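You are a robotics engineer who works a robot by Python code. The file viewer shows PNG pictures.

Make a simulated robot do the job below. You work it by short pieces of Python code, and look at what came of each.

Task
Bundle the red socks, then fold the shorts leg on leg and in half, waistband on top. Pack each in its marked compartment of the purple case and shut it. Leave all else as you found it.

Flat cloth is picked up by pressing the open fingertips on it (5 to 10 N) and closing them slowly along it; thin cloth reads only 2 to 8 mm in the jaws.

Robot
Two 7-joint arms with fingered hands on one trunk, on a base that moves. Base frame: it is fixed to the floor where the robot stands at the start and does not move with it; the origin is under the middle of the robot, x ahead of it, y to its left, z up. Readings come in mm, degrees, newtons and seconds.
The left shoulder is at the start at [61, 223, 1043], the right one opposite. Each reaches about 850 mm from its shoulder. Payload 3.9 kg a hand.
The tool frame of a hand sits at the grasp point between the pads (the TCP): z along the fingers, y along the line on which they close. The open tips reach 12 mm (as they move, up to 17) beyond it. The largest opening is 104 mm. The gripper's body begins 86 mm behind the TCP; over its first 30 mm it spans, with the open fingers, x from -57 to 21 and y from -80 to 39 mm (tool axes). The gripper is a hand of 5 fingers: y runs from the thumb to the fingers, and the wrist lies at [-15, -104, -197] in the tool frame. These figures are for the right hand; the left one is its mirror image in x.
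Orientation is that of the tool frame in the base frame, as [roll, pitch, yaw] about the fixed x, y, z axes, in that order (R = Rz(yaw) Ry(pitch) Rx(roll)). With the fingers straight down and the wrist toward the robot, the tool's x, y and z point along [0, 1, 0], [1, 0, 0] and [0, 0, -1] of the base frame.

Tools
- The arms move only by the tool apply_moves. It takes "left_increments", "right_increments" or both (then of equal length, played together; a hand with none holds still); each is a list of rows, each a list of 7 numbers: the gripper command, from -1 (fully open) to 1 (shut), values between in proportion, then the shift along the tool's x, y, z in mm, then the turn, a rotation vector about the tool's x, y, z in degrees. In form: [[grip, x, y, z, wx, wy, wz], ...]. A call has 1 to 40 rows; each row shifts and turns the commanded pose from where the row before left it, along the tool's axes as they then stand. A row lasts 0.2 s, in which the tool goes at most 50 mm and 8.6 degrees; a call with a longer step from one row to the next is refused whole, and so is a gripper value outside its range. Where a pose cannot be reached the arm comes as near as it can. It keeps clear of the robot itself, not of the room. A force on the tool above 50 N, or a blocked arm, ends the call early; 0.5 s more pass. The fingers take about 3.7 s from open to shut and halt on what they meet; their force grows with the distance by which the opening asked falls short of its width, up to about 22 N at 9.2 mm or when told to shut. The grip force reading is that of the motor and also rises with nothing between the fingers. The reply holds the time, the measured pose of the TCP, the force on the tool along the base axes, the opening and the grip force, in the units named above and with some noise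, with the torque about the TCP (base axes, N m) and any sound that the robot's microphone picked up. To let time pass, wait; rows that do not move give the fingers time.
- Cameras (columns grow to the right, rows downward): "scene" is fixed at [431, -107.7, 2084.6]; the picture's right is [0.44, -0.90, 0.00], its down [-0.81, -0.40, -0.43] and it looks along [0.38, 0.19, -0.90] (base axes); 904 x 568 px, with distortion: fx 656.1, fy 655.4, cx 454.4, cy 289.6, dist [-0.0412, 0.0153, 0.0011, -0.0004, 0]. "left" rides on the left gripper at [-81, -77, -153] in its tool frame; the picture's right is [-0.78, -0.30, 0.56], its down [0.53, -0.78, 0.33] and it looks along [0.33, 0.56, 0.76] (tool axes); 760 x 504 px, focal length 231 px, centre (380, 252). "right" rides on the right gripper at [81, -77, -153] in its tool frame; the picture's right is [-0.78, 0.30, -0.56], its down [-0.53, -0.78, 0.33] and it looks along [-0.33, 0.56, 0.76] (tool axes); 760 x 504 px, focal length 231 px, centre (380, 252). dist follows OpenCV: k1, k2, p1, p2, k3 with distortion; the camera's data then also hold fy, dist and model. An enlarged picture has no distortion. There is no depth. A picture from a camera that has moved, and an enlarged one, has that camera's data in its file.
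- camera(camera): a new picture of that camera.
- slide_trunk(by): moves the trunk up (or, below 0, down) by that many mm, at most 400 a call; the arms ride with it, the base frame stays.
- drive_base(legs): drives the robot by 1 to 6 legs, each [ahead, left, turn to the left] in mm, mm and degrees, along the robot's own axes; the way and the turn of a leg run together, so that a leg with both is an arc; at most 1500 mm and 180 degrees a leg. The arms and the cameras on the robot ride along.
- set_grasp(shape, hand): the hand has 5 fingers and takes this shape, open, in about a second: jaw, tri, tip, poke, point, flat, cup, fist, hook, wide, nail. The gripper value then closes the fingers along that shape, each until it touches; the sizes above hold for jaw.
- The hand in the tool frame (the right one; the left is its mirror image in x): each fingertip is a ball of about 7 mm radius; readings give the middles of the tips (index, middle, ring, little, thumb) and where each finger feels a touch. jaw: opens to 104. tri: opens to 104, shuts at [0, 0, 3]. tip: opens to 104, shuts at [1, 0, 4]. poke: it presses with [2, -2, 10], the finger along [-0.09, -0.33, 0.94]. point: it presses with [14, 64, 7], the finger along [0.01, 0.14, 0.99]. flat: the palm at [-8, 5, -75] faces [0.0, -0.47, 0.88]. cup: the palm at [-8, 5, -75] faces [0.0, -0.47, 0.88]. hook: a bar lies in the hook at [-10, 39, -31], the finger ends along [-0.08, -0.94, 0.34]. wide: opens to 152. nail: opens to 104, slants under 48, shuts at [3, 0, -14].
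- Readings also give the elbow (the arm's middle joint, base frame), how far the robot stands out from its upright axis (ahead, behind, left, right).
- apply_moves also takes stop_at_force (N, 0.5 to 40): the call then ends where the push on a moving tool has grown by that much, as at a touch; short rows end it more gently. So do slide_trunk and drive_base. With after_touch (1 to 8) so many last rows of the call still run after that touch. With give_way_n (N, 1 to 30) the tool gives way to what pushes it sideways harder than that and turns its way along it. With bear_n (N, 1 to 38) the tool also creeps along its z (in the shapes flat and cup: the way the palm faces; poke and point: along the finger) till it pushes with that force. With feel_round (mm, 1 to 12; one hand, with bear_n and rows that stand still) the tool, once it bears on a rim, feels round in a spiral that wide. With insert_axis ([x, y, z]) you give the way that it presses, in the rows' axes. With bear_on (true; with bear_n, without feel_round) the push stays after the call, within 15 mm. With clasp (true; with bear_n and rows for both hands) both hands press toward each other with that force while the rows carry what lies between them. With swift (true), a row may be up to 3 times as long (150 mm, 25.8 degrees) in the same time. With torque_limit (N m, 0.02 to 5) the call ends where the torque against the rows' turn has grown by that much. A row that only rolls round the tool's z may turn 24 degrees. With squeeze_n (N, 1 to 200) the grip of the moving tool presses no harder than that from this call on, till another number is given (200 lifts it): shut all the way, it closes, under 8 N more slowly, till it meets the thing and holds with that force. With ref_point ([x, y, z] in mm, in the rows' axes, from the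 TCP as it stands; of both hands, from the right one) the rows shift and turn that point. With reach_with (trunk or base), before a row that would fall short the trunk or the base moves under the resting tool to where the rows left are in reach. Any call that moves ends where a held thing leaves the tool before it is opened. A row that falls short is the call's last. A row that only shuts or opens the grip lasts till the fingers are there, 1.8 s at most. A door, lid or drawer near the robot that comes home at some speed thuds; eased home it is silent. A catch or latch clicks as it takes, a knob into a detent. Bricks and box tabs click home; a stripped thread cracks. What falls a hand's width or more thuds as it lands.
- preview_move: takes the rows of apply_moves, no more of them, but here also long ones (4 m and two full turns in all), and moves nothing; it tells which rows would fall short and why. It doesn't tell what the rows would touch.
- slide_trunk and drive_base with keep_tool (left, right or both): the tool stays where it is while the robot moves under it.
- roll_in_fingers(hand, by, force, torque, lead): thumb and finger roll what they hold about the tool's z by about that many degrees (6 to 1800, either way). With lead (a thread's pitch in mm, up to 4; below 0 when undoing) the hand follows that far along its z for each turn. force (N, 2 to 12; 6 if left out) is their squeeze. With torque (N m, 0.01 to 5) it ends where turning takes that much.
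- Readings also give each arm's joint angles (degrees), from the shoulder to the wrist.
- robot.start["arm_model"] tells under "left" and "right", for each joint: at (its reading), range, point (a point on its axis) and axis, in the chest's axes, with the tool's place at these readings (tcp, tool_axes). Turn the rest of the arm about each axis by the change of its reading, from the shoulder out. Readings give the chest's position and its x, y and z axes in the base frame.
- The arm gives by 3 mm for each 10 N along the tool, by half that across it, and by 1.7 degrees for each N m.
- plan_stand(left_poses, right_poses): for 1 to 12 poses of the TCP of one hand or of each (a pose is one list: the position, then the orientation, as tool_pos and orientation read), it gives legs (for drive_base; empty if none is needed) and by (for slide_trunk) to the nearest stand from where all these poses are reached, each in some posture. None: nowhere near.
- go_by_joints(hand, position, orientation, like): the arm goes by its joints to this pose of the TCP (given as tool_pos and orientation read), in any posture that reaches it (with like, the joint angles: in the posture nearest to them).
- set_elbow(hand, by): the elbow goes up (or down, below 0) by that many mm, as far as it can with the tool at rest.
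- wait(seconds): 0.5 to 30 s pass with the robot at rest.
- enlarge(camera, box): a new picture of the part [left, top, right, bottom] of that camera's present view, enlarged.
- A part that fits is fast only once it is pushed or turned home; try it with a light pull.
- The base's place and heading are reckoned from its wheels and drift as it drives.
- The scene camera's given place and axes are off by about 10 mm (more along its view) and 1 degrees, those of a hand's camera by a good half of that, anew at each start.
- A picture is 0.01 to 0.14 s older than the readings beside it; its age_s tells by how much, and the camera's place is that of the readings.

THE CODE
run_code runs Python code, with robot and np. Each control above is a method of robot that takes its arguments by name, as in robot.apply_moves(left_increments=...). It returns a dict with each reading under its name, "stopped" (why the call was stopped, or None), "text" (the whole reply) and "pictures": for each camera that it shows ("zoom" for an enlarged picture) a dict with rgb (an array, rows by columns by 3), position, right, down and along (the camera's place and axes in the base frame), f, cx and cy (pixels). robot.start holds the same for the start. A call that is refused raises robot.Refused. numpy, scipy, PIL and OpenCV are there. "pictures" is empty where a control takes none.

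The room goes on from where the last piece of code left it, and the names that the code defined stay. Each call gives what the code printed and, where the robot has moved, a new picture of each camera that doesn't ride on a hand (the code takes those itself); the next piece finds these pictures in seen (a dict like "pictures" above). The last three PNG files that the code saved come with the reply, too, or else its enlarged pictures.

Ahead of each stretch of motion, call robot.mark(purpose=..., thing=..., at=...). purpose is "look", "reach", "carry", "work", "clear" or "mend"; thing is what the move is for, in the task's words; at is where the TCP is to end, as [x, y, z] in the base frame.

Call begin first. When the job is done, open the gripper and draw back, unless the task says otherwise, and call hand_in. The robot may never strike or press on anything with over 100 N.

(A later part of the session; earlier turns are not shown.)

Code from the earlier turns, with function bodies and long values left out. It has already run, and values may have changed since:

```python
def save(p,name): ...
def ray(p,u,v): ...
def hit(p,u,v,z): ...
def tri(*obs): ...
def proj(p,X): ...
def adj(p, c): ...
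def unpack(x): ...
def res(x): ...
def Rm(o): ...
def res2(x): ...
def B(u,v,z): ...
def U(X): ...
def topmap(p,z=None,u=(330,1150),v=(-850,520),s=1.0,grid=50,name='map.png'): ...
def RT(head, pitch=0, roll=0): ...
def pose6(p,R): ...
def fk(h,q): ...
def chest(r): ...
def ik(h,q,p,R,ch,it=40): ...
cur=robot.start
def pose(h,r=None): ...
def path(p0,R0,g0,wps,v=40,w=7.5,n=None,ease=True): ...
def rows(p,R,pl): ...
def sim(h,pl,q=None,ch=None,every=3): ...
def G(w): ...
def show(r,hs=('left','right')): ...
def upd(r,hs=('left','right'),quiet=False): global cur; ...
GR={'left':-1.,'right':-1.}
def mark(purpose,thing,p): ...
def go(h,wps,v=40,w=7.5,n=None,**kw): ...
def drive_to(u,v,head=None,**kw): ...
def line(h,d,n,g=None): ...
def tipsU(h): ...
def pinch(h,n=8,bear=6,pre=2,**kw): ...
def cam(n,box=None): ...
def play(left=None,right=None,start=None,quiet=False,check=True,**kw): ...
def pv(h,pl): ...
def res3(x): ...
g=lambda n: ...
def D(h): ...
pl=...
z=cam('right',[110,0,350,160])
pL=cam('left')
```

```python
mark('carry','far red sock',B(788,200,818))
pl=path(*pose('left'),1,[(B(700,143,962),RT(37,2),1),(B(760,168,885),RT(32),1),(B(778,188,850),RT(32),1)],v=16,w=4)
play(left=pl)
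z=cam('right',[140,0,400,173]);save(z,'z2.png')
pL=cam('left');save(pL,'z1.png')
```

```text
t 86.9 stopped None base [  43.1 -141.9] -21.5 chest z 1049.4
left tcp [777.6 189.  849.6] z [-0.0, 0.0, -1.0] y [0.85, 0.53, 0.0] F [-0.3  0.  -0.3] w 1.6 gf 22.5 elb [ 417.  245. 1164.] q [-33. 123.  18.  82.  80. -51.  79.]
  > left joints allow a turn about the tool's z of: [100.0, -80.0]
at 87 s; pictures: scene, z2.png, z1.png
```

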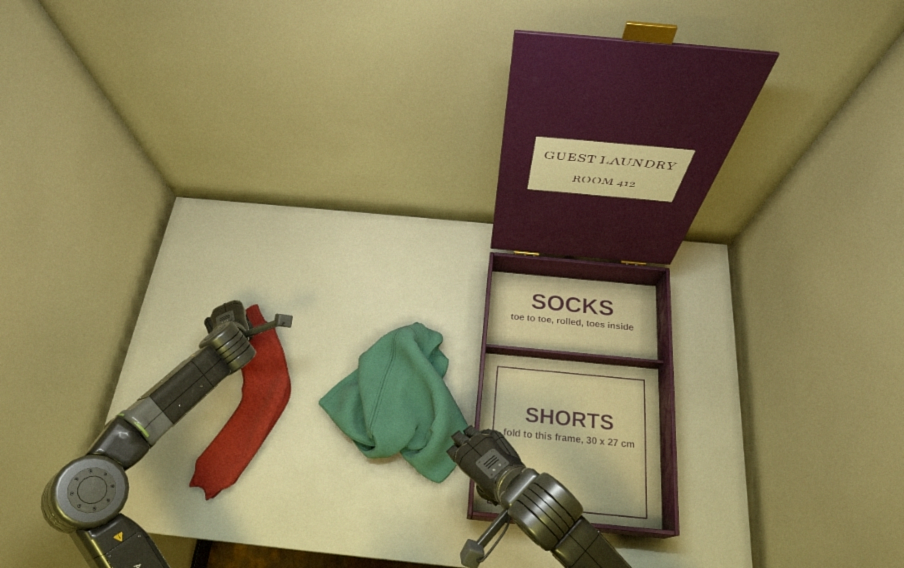

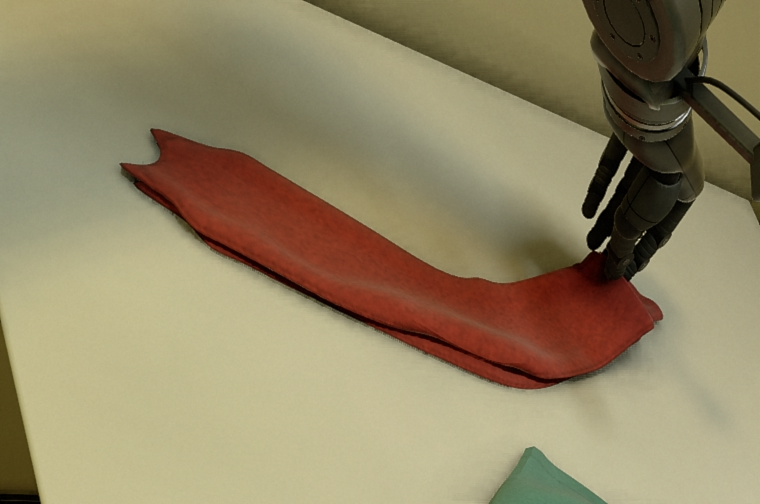

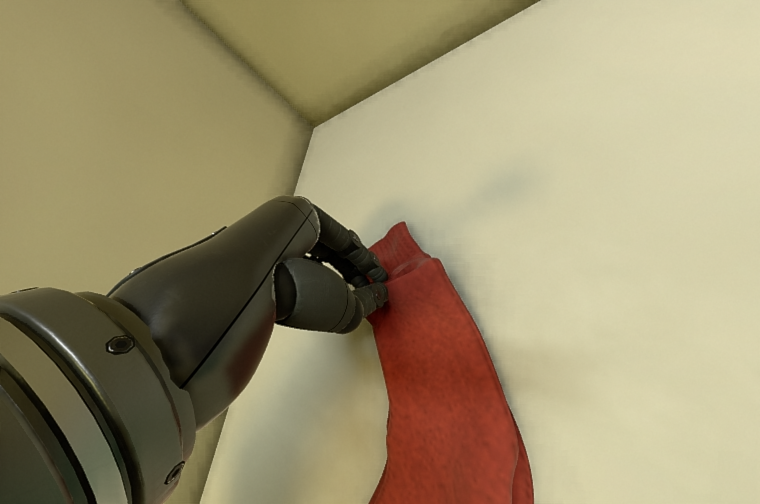

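```python
pe=B(786,195,823)
pl=path(*pose('left'),1,[(pe,RT(32),1)],v=10)
pl+=[(pe+D(32)*26*(i+1)/8,RT(32),1+(G(54)-1)*(i+1)/8) for i in range(8)]
pl+=path(pl[-1][0],RT(32),G(54),[(pl[-1][0]+[0,0,30],RT(32),G(54)),(B(740,205,920),RT(15),G(50))],v=22)
mark('clear','far red sock',pl[-1][0])
play(left=pl)
z=cam('right',[140,0,400,173]);save(z,'z2.png')
pL=cam('left');save(pL,'z1.png')
pS=cam('scene',[90,280,400,540])
topmap(pS,z=805,u=(380,950),v=(-50,480),s=1.5,name='z3.png');
```

```text
t 91.5 stopped None base [  43.1 -141.9] -21.5 chest z 1049.4
left tcp [739.6 204.1 919.2] z [-0.0, -0.01, -1.0] y [0.97, 0.26, -0.01] F [-0.  -0.1 -0.3] w 50.6 gf 0.1 elb [ 354.  309. 1142.] q [-11. 109.  16.  89.  81. -58.  51.]
  > left joints allow a turn about the tool's z of: [100.0, -120.0]
at 92 s; pictures: scene, z2.png, z1.png, z3.png
```

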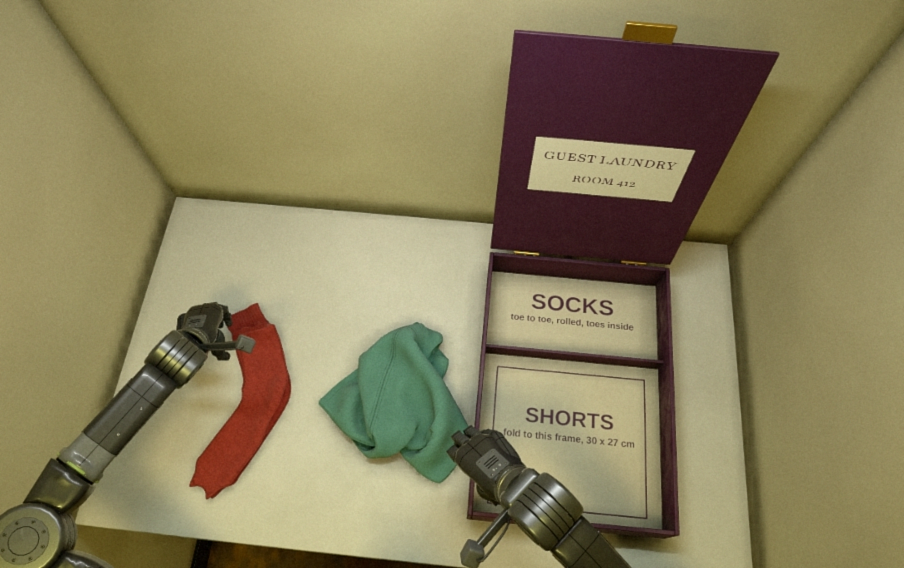

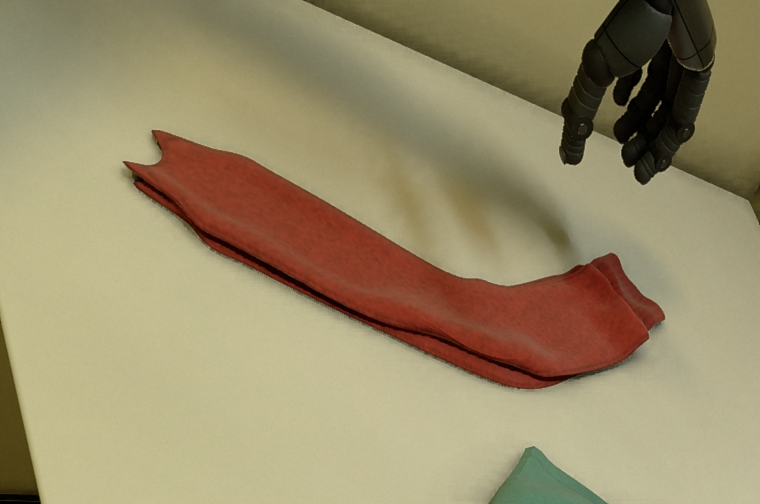

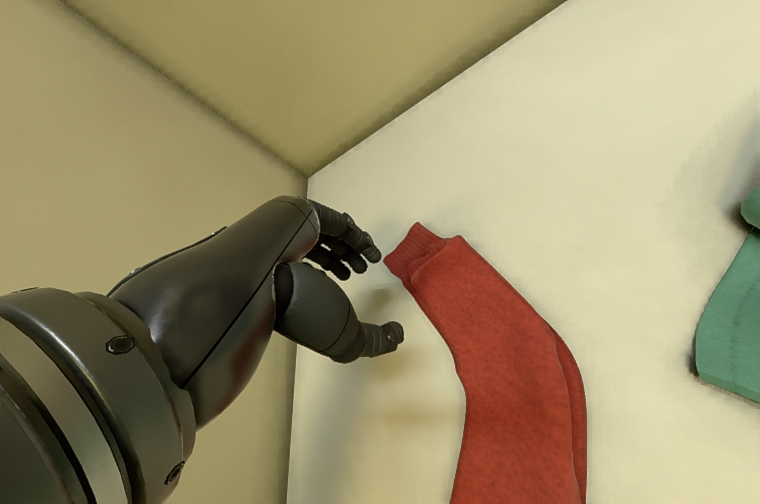

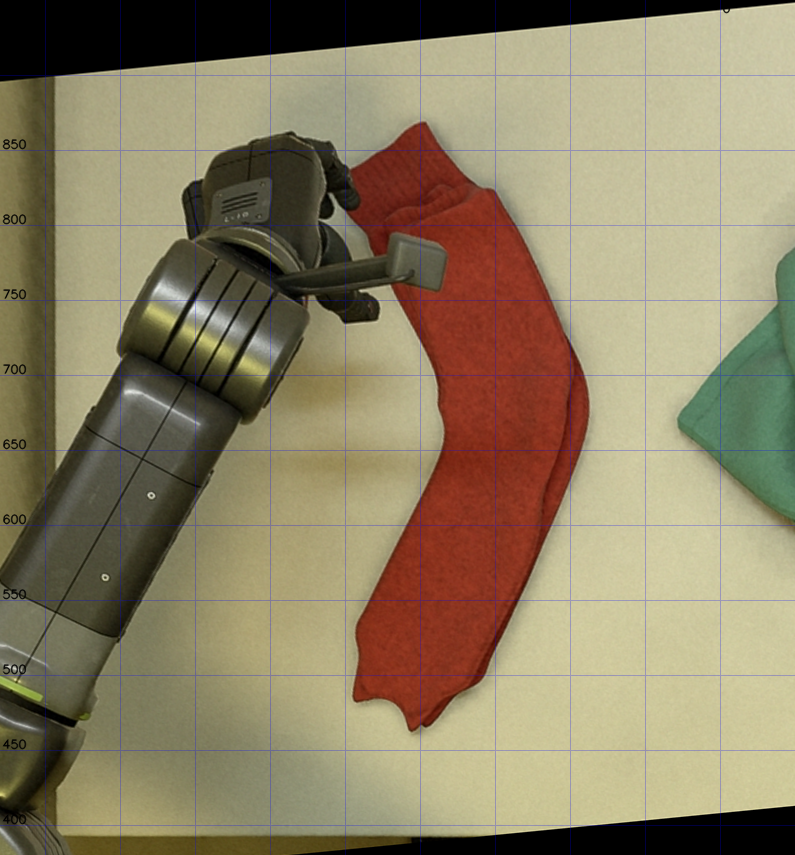

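```python
z=cam('left',[370,205,490,305]);save(z,'z1.png')
z=cam('right',[170,30,260,90]);save(z,'z2.png')
z=cam('scene',[160,440,270,510]);save(z,'z3.png')
print(cur['left_fingertips'],cur['trunk travel left (down, up)'])
```

```text
[[-6.2, 32.2, 4.3], [11.2, 31.6, 4.1], [26.9, 32.7, 0.3], [43.6, 35.7, -12.8], [0.7, -34.6, 2.8]] [-169.0, 223.0]
at 92 s; pictures: z1.png, z2.png, z3.png
```

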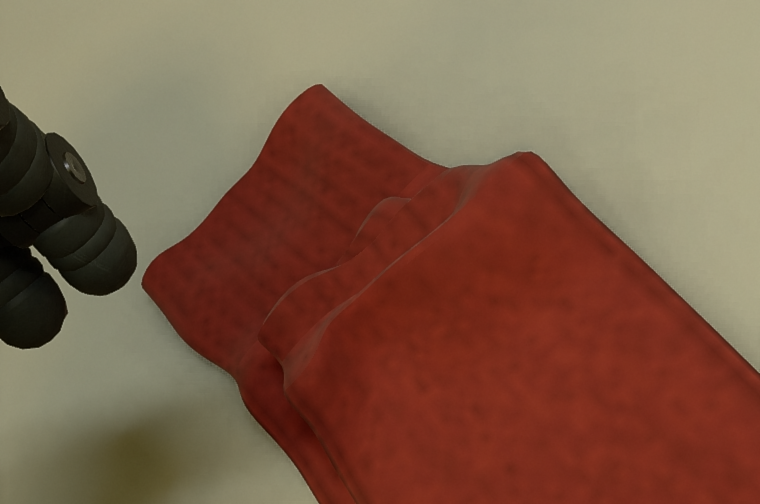

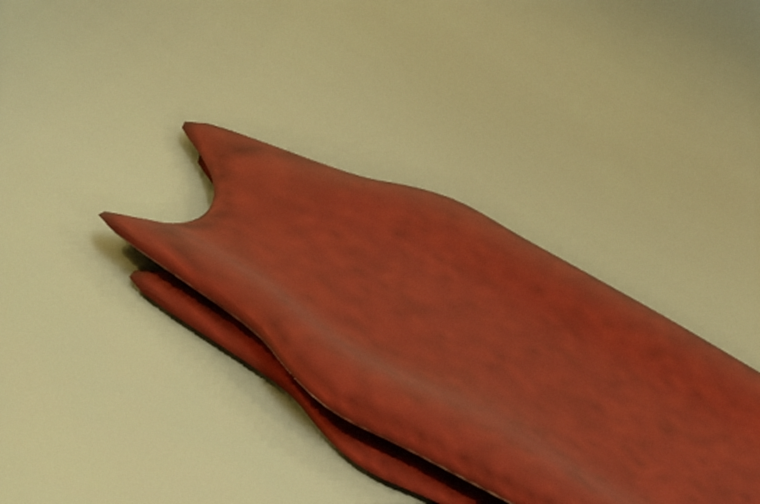

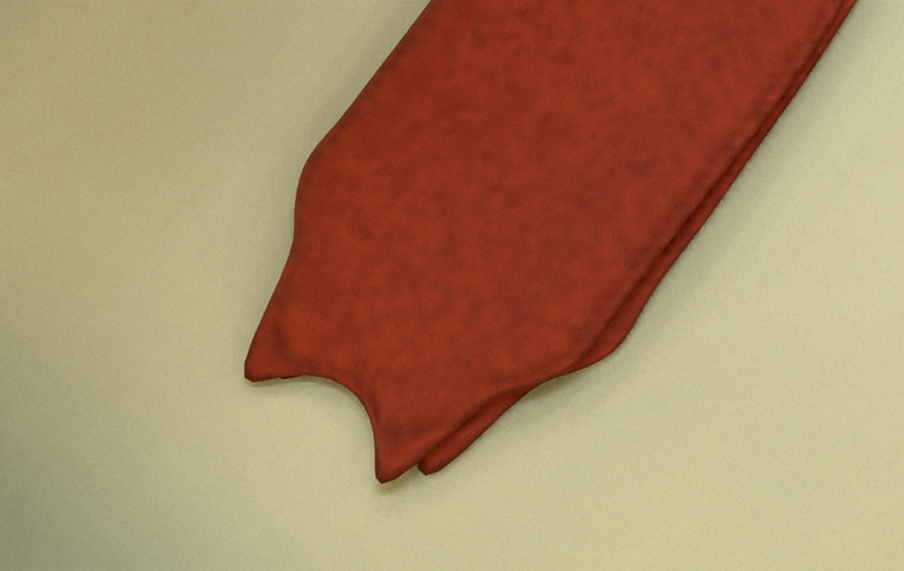

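```python
mark('reach','toes of both red socks',B(500,221,812))
go('left',[(B(600,205,920),RT(-8,2),G(40)),(B(500,221,862),RT(-22,3),G(32))],v=35)
pL=cam('left');save(pL,'z1.png')
topmap(pL,z=808,u=(400,700),v=(80,330),s=3,grid=25,name='z2.png');print(tipsU('left'))
```

```text
t 94.2 stopped None base [  43.1 -141.9] -21.5 chest z 1049.7
left tcp [500.3 222.5 861.7] z [0.06, -0.02, -1.0] y [0.93, -0.37, 0.06] F [-0.1 -0.4 -0.2] w 32.3 gf 0.1 elb [190. 297. 833.] q [-14.  43.  69. 128.  74. -98.  -8.]
  > left joints allow a turn about the tool's z of: [120.0, -90.0]
[[519.4 208.5 859. ]
 [525.9 224.6 859.1]
 [532.3 238.5 862.7]
 [539.3 253.4 875.6]
 [478.2 230.7 856.1]]
at 94 s; pictures: scene, z1.png, z2.png
```

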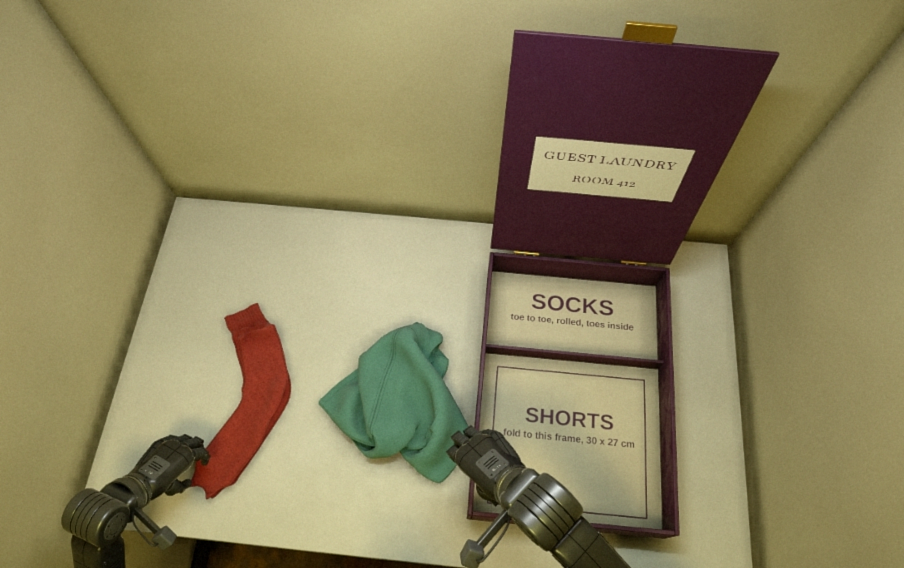

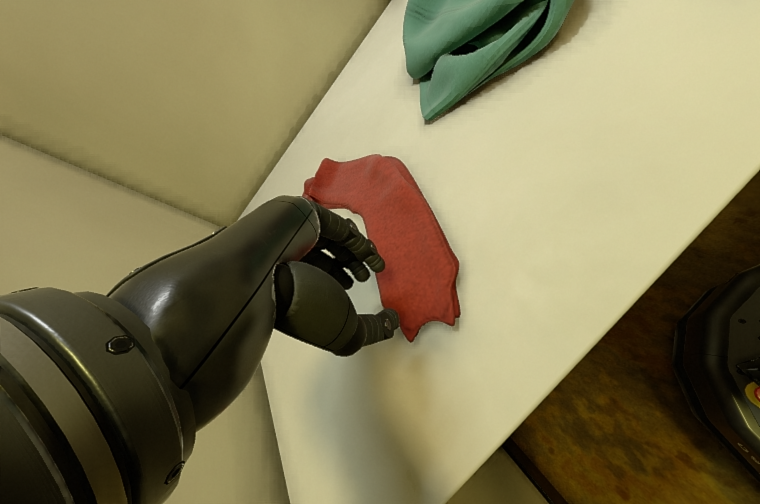

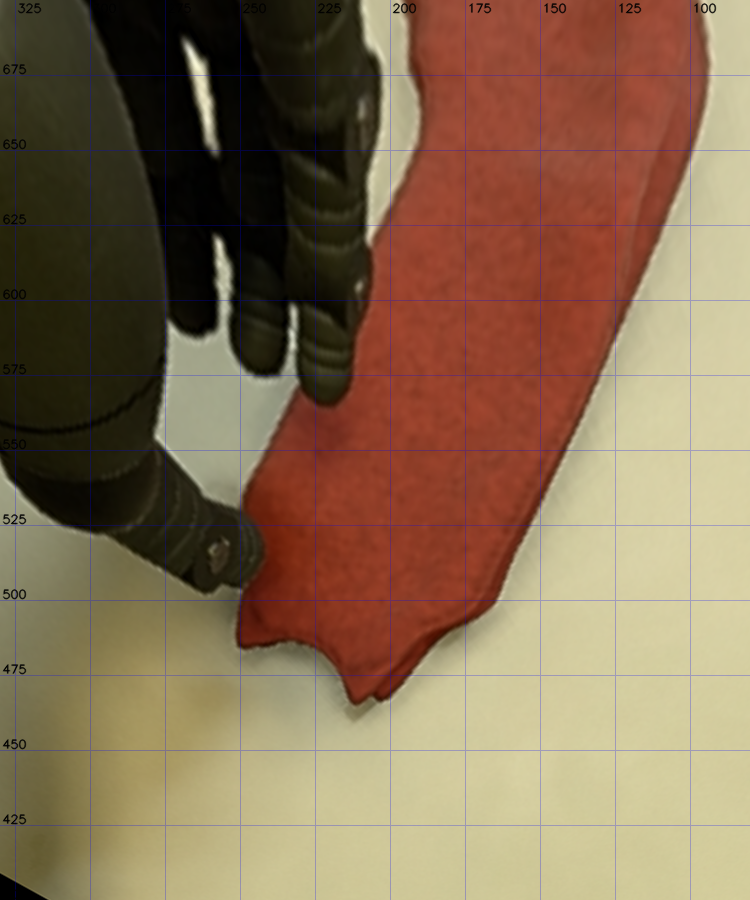

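```python
go('left',[(B(499,219,826),RT(-22,3),G(32))],v=15)
play(left=line('left',[0,0,-18],6),stop_at_force=4)
print(tipsU('left'))
z=cam('right',[160,10,280,90]);save(z,'z1.png')
p,R=pose('left');g0=GR['left'];n=7
pl=[(p,R,g0)]*2+[(p+D(-22)*9*(i+1)/n,R,g0+(1-g0)*(i+1)/n) for i in range(n)];pl+=[pl[-1]]
play(left=pl,bear_n=7)
print(tipsU('left'))
z=cam('right',[160,10,280,90]);save(z,'z2.png')
z=cam('left',[310,220,490,350]);save(z,'z3.png')
```

```text
t 95.5 stopped None base [  43.1 -141.9] -21.5 chest z 1049.7
left tcp [499.2 218.7 825.9] z [0.05, -0.02, -1.0] y [0.92, -0.38, 0.05] F [ 0.1 -0.1 -0.2] w 32.0 gf 0.1 elb [172. 282. 818.] q [-16.  38.  66. 128.  70. -95. -12.]
  > left joints allow a turn about the tool's z of: [150.0, -100.0]
t 97.3 stopped stopped in row 6 (left hand): the force on the tool changed by as much as was asked; the commanded pose now lies on the row's line, as far along as the tool got base [  43.1 -141.9] -21.5 chest z 1049.7
left tcp [498.6 218.9 813.6] z [0.05, -0.02, -1.0] y [0.92, -0.38, 0.05] F [-0.  -0.3  2.3] w 32.3 gf 0.1 elb [165. 277. 812.] q [-16.  36.  65. 128.  69. -93. -13.]
  > left joints allow a turn about the tool's z of: [190.0, -70.0]
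  > stopped in row 6 (left hand): the force on the tool changed by as much as was asked; the commanded pose now lies on the row's line, as far along as the tool got
[[517.6 204.7 810.8]
 [524.2 220.7 810.8]
 [530.8 234.6 814.2]
 [538.  249.5 827. ]
 [476.5 227.3 808.2]]
t 99.9 stopped None base [  43.1 -141.9] -21.5 chest z 1049.8
left tcp [507.2 215.2 812.7] z [0.05, -0.02, -1.0] y [0.92, -0.38, 0.05] F [-2.1 -0.   6.6] w 9.3 gf 22.0 elb [172. 278. 814.] q [-15.  37.  63. 127.  68. -92. -12.]
  > left joints allow a turn about the tool's z of: [190.0, -70.0]
[[515.4 204.8 808.8]
 [518.8 222.3 810.6]
 [524.1 237.3 811.8]
 [530.7 251.1 826.2]
 [503.3 214.3 813.9]]
at 100 s; pictures: scene, z1.png, z2.png, z3.png
```

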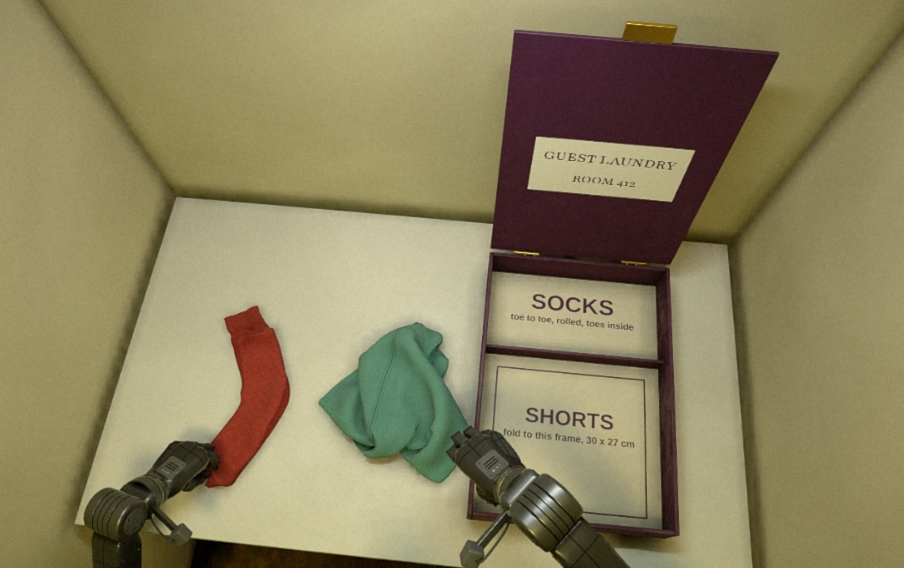

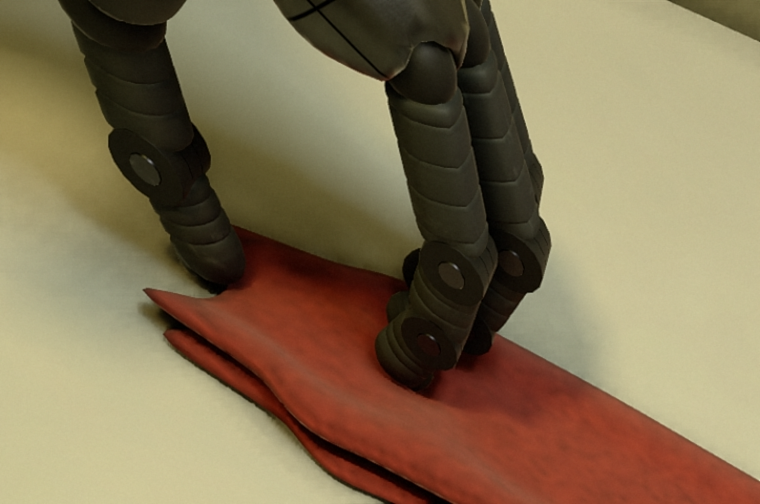

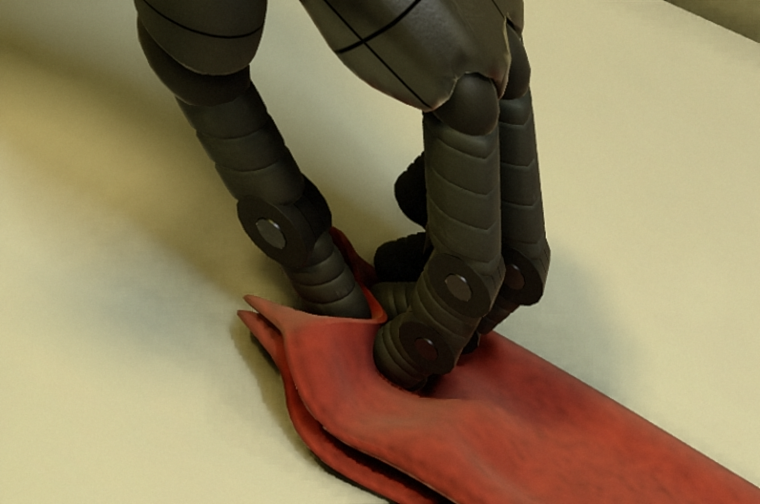

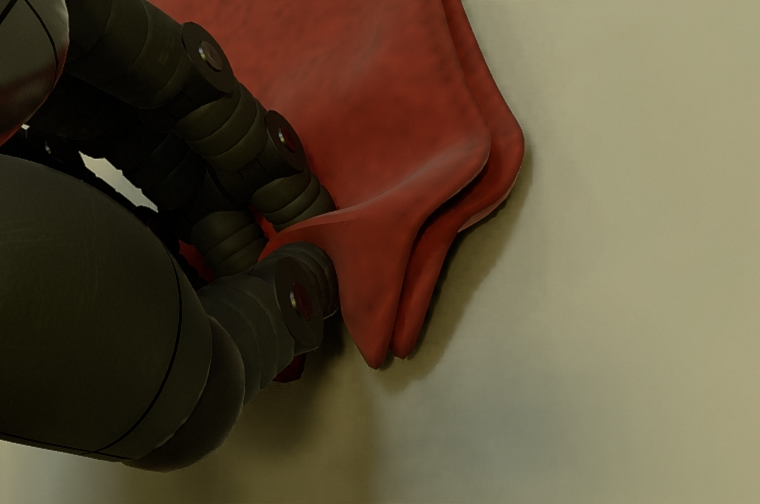

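```python
O=B(475,230,0)
def SP(s,z,w=0,O_=None,h=-22): return (O if O_ is None else O_)+D(h)*s+D(h+90)*w+np.array([0,0,z])
mark('work','roll the red socks',SP(112,838))
pl=path(*pose('left'),1,[(SP(44,834,-2),RT(-22,-10),1),(SP(80,850,-2),RT(-22,-40),1),(SP(112,839,-2),RT(-22,-66),1)],v=12,w=6)
pv('left',pl)
play(left=pl)
print(tipsU('left'))
z=cam('right',[160,0,310,100]);save(z,'z2.png')
z=cam('left',[290,190,530,370]);save(z,'z3.png')
```

```text
every row is in reach
t 103.3 stopped None base [  43.1 -141.9] -21.5 chest z 1050.1
left tcp [578.5 185.9 835.7] z [-0.85, 0.35, -0.4] y [0.37, -0.15, -0.91] F [0.3 1.4 0.6] w 0.6 gf 21.7 elb [ 443.  229. 1131.] q [-48. 124.  28.  72. 119. -94.  -1.]
  > left joints allow a turn about the tool's z of: [50.0, -100.0]
[[578.1 182.4 822.3]
 [581.5 195.8 829.8]
 [588.4 210.7 833.3]
 [607.7 220.5 837.3]
 [575.9 183.3 837.7]]
at 104 s; pictures: scene, z2.png, z3.png
```

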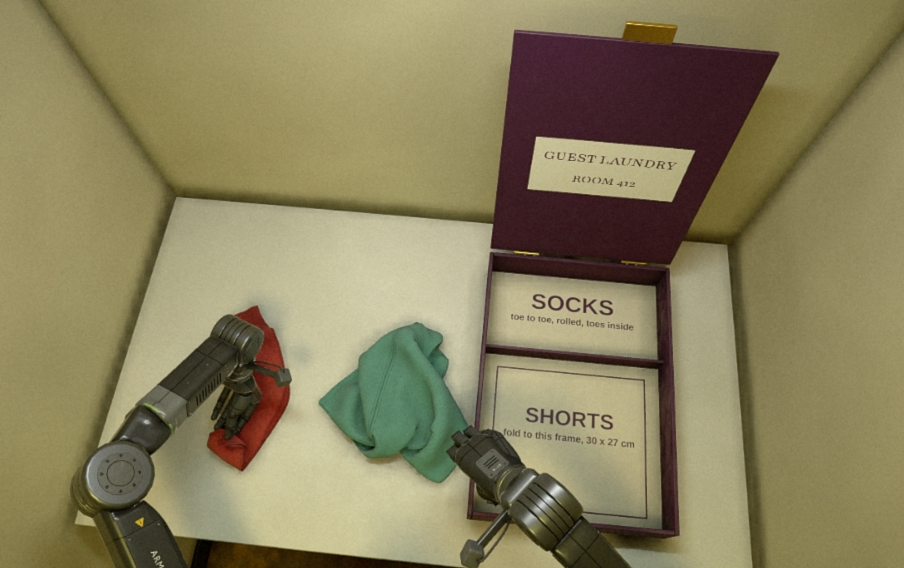

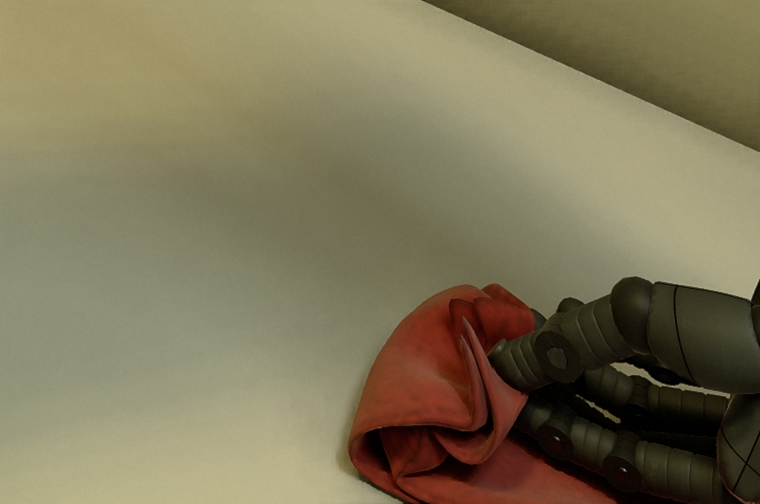

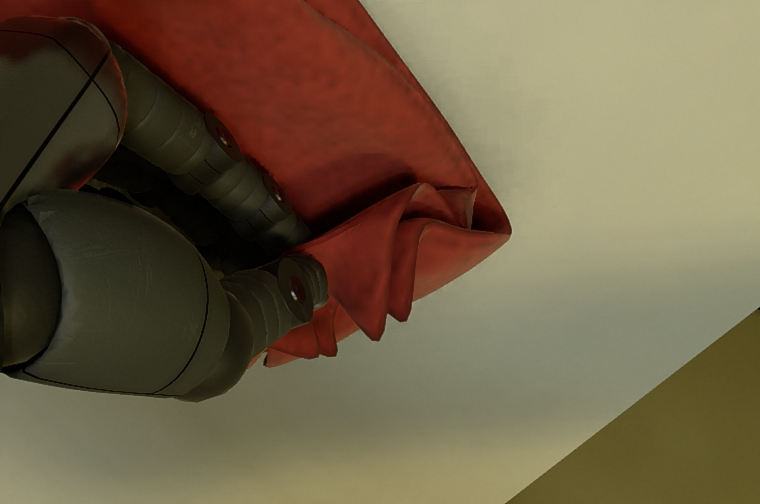

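```python
z=cam('right',[215,45,305,110]);save(z,'z2.png')
pS=cam('scene',[170,290,340,490])
topmap(pS,z=812,u=(450,900),v=(20,330),s=2,grid=25,name='z3.png');
```

```text
at 104 s; pictures: z2.png, z3.png
```

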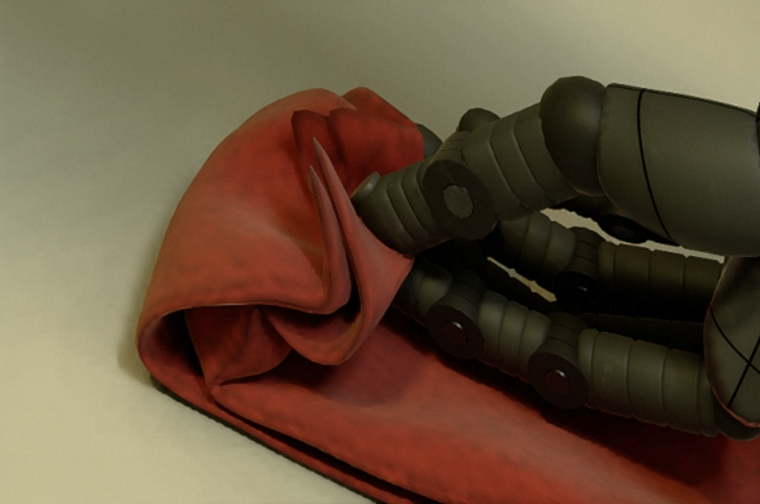

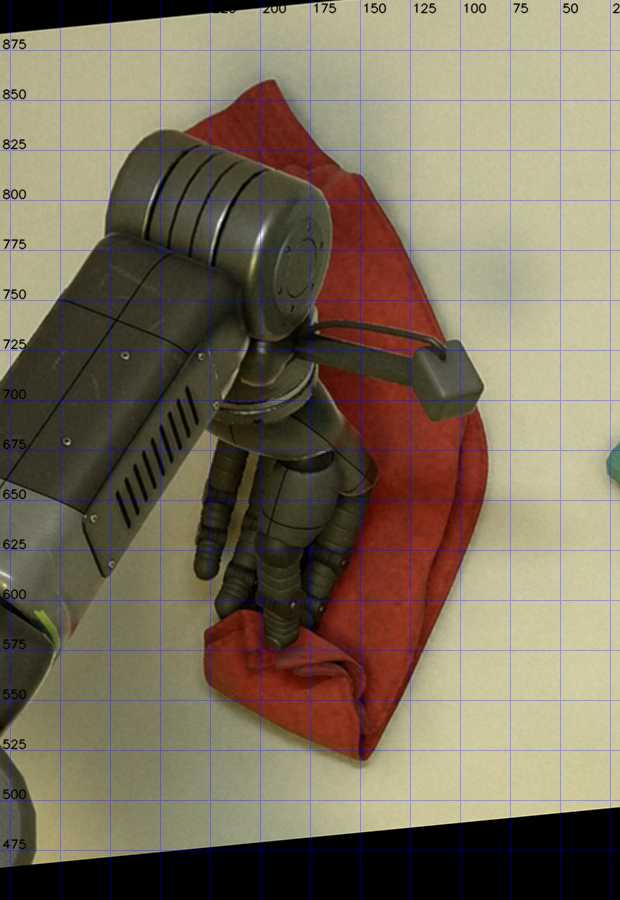

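```python
p,R=pose('left')
pl=[(p-R[:,1]*10*(i+1)/4+D(-22)*1.5*(i+1),R,1+(G(22)-1)*(i+1)/4) for i in range(4)]
pl+=path(pl[-1][0],R,G(22),[(SP(148,855,-2),RT(-22,-60),G(26)),(SP(150,895,-2),RT(-22,-35),G(40)),(SP(100,900,-2),RT(-22,0),G(56))],v=16,w=7)
mark('clear','red socks',pl[-1][0])
play(left=pl)
z=cam('right',[205,35,325,120]);save(z,'z2.png')
pL=cam('left');save(pL,'z1.png')
topmap(pL,z=815,u=(480,760),v=(60,300),s=3,grid=25,name='z3.png');
```

```text
t 107.3 stopped None base [  43.2 -142. ] -21.5 chest z 1050.1
left tcp [567.4 190.9 899.7] z [-0.0, -0.0, -1.0] y [0.93, -0.37, -0.0] F [-0.2  0.3 -0.3] w 54.4 gf 0.0 elb [269. 322. 891.] q [ -4.  59.  53. 119.  72. -97.   3.]
  > left joints allow a turn about the tool's z of: [180.0, -190.0]
at 107 s; pictures: scene, z2.png, z1.png, z3.png
```

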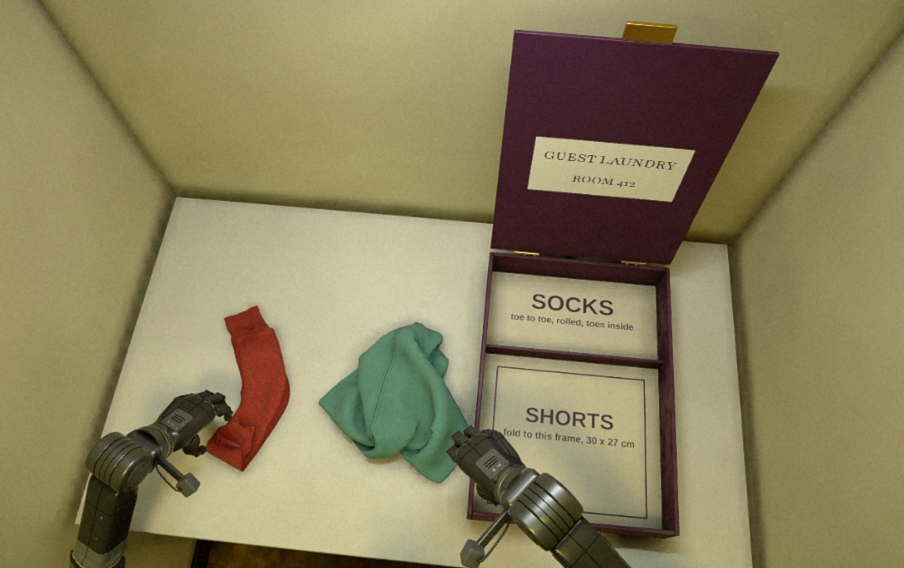

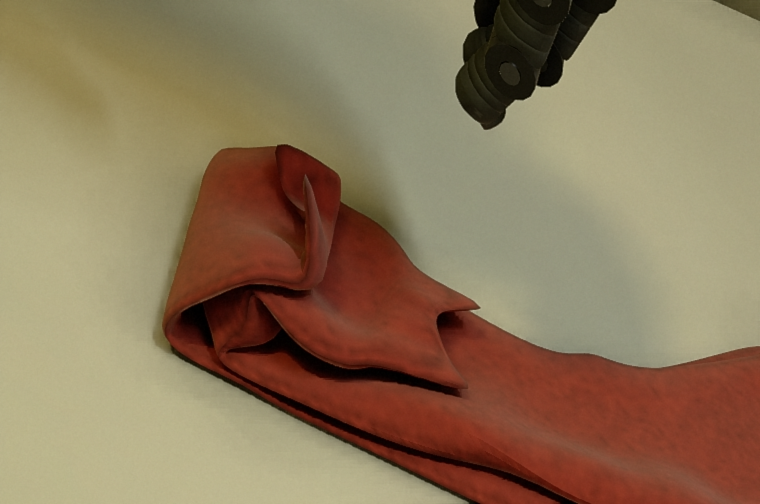

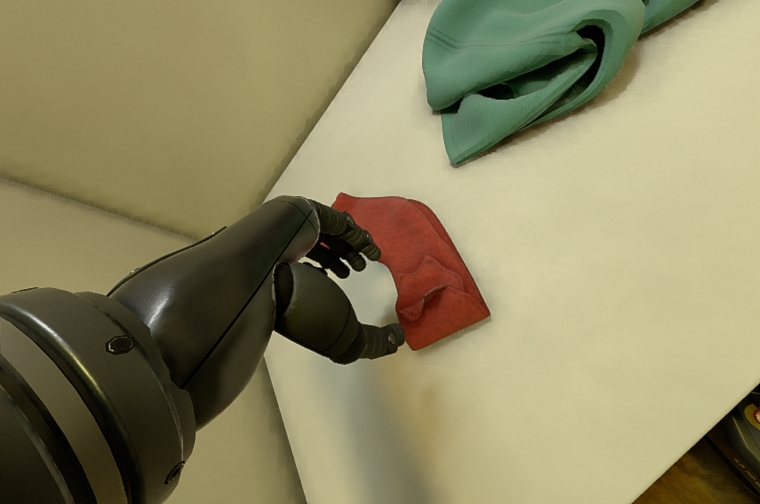

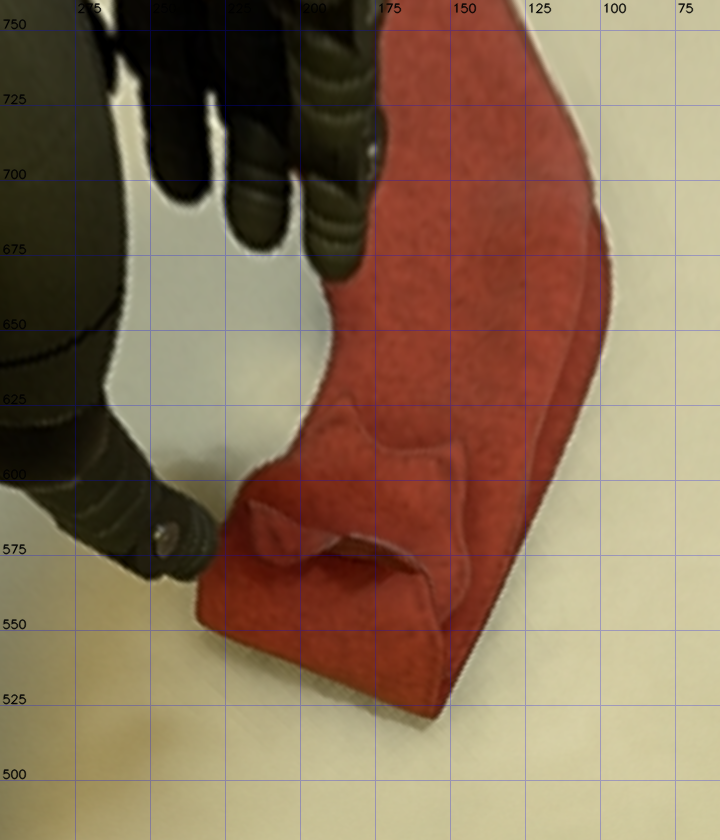

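```python
mark('reach','sock roll',SP(85,820))
upd(robot.slide_trunk(by=180,keep_tool='left'))
print(cur['chest position'],cur['chest axes'])
drive_to(135,-140,keep_tool='left')
pL=cam('left');topmap(pL,z=815,u=(480,760),v=(60,300),s=3,grid=25,name='z3.png');
save(cam('right'),'z1.png')
```

```text
t 110.5 stopped None base [  43.1 -141.9] -21.5 chest z 1232.5
left tcp [567.  190.7 899.1] z [-0.0, -0.0, -1.0] y [0.93, -0.37, -0.0] F [-0.4 -0.  -0.1] w 54.4 gf 0.0 elb [ 191.  292. 1004.] q [-13.  43.  31. 108.  53. -74.  -9.]
right tcp [ 466.7 -265.7 1308.6] z [0.15, -0.06, -0.99] y [0.71, 0.7, 0.06] F [-0.1 -0.1 -0.1] w 65.9 gf 0.0 elb [ 232. -541. 1322.] q [ 105.   17.  -59.   89.  -90.   86. -173.]
  > the right hand was carried 54.0 mm aside
[69.7, -111.1, 1232.5] [[0.9999, 0.0051, -0.0088], [-0.0051, 1.0, -0.0017], [0.0088, 0.0017, 1.0]]
t 113.4 stopped None base [ 140.5 -134.3] -21.3 chest z 1232.5
left tcp [565.3 193.5 900.2] z [-0.0, -0.0, -1.0] y [0.93, -0.37, -0.0] F [-0.7 -0.1 -0.1] w 54.4 gf 0.1 elb [192. 289. 996.] q [-29.  34.  43. 125.  54. -76.  -9.]
right tcp [ 558.3 -260.6 1309. ] z [0.15, -0.06, -0.99] y [0.71, 0.71, 0.06] F [0.  0.1 0. ] w 65.9 gf 0.1 elb [ 324. -537. 1322.] q [ 105.   17.  -59.   89.  -90.   86. -173.]
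at 113 s; pictures: scene, z3.png, z1.png
```

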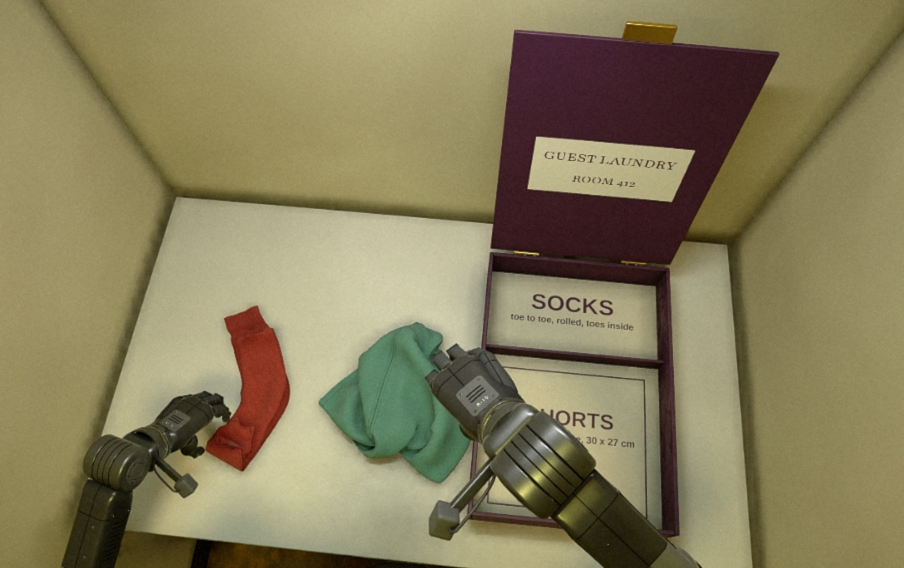

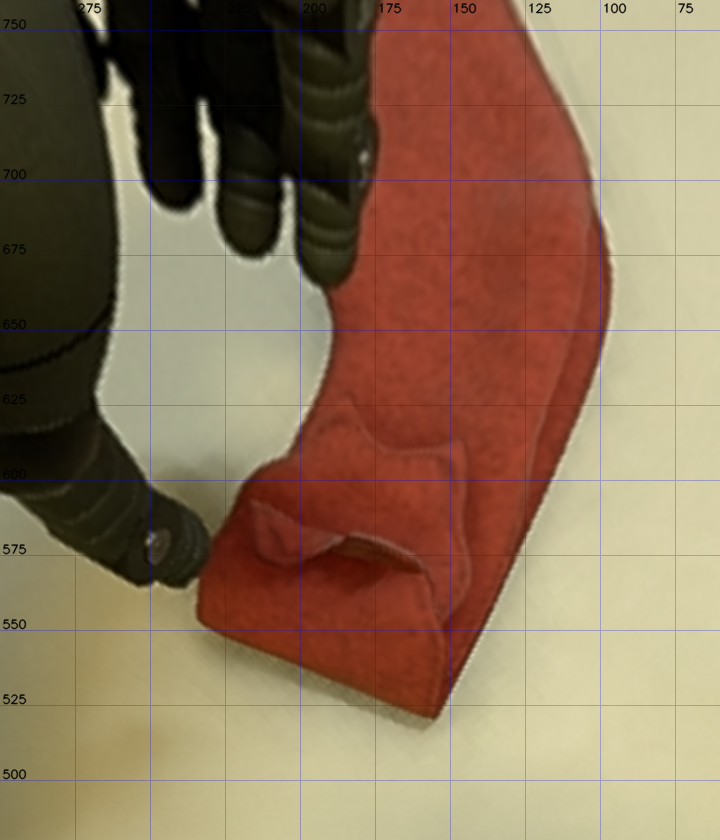

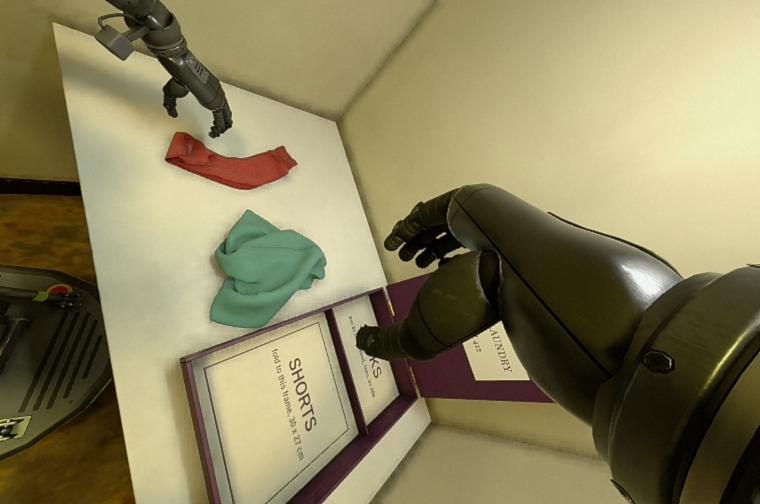

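```python
def tcp_from_thumb(th,R,w): return th+R[:,1]*(w/2+8)-R[:,2]*3
R=RT(-22,35)
p0=tcp_from_thumb(SP(55,822,-11),R,40)
mark('reach','sock roll',tcp_from_thumb(SP(86,808,-11),R,4))
pl=path(*pose('left'),GR['left'],[(p0+[0,0,35],RT(-22,22),G(44)),(p0,R,G(40))],v=18,w=6)
play(left=pl)
play(left=line('left',[0,0,-20],7),stop_at_force=2.5)
print(tipsU('left'))
save(cam('right',[135,85,255,200]),'z1.png')
save(cam('left',[290,190,530,370]),'z2.png')
```

```text
t 116.0 stopped None base [ 140.5 -134.3] -21.3 chest z 1233.0
left tcp [542.9 190.5 840.2] z [0.53, -0.22, -0.82] y [0.76, -0.31, 0.58] F [ 0.8 -0.9 -1.7] w 41.3 gf 0.0 elb [ 73. 207. 983.] q [-41.  11.  43. 112.  99. -36. -72.]
  > left joints allow a turn about the tool's z of: [250.0, -40.0]
t 117.9 stopped stopped in row 7 (left hand): the force on the tool changed by as much as was asked; the commanded pose now lies on the row's line, as far along as the tool got base [ 140.5 -134.2] -21.3 chest z 1231.8
left tcp [541.8 191.1 827.2] z [0.53, -0.22, -0.82] y [0.76, -0.31, 0.57] F [ 0.7 -1.2 -0.9] w 39.4 gf 0.1 elb [ 74. 214. 986.] q [-42.  12.  40. 110. 102. -34. -76.]
  > left_touch: [-, -, -, -, [-4.3, -30.8, 12.0]]
  > left joints allow a turn about the tool's z of: [250.0, -20.0]
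  > stopped in row 7 (left hand): the force on the tool changed by as much as was asked; the commanded pose now lies on the row's line, as far along as the tool got
[[562.7 176.3 840. ]
 [568.8 192.1 840.2]
 [572.7 208.  843.1]
 [574.4 224.1 853.6]
 [523.7 198.4 809.7]]
at 118 s; pictures: scene, z1.png, z2.png
```

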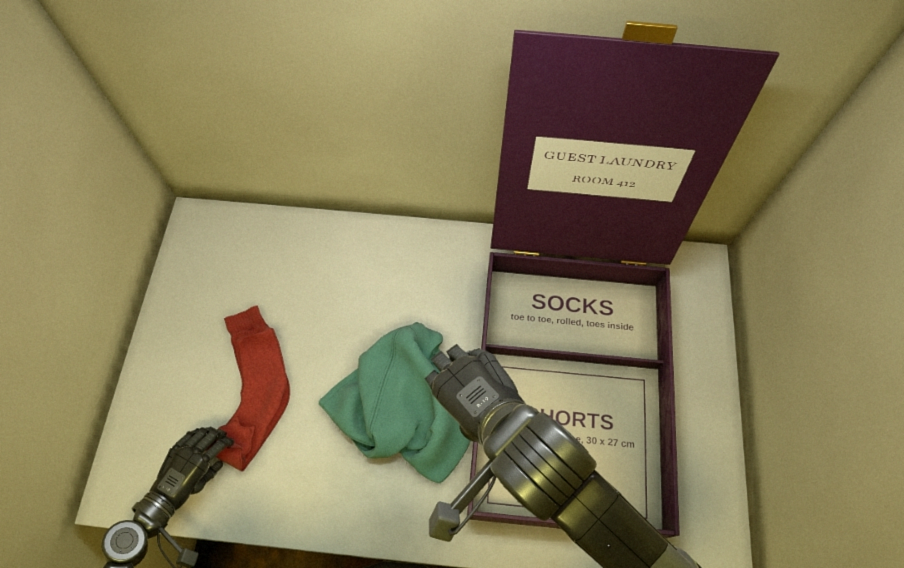

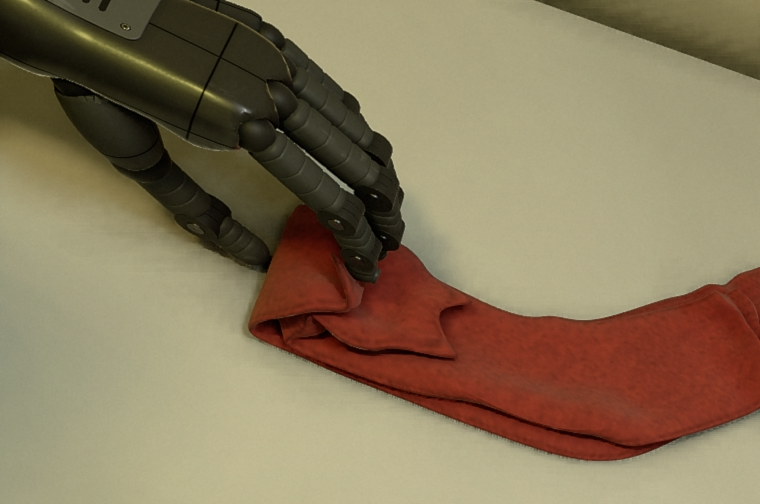

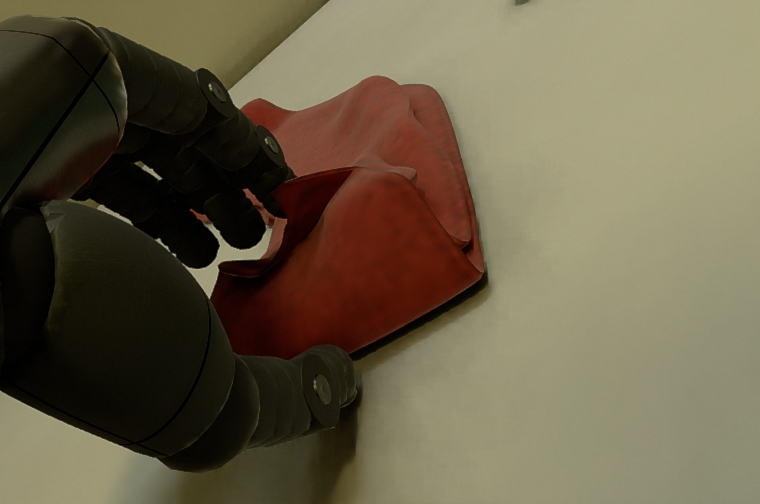

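```python
def TF(ts,tz,fs,fz,w=-11,O_=None,h=-22):
    """pose from thumb and finger tip centres in the roll plane"""
    dd=np.hypot(fs-ts,fz-tz);pit=np.degrees(np.arctan2(fz-tz,fs-ts));R=RT(h,pit)
    return SP((ts+fs)/2,(tz+fz)/2,w,O_,h)-R[:,2]*3.3,R,G(max(dd-15,0))
mark('work','toe of the red socks',TF(52,812,130,829)[0])
pl=path(*pose('left'),GR['left'],[TF(54,828,98,859),TF(43,830,77,852),TF(44,812,76,829),TF(48,812,103,828),TF(52,812,132,828),TF(54,812,128,846),TF(57,811,106,840)],v=10,w=5)
print(len(pl))
play(left=pl)
print(tipsU('left'))
save(cam('right',[135,85,255,200]),'z1.png')
save(cam('left',[290,190,530,370]),'z2.png')
```

```text
17
t 121.8 stopped None base [ 140.5 -134.2] -21.3 chest z 1232.1
left tcp [546.2 189.2 827.6] z [0.48, -0.19, -0.86] y [0.8, -0.32, 0.51] F [ 1.1 -1.1 -1.6] w 40.0 gf 0.2 elb [  80.  257. 1014.] q [-47.  20.  35. 113.  97. -24. -65.]
  > left joints allow a turn about the tool's z of: [240.0, 0.0]
[[566.  175.1 837.4]
 [575.1 189.3 839.4]
 [575.9 205.8 840.4]
 [578.5 222.8 852.5]
 [527.4 196.  813.4]]
at 122 s; pictures: scene, z1.png, z2.png
```

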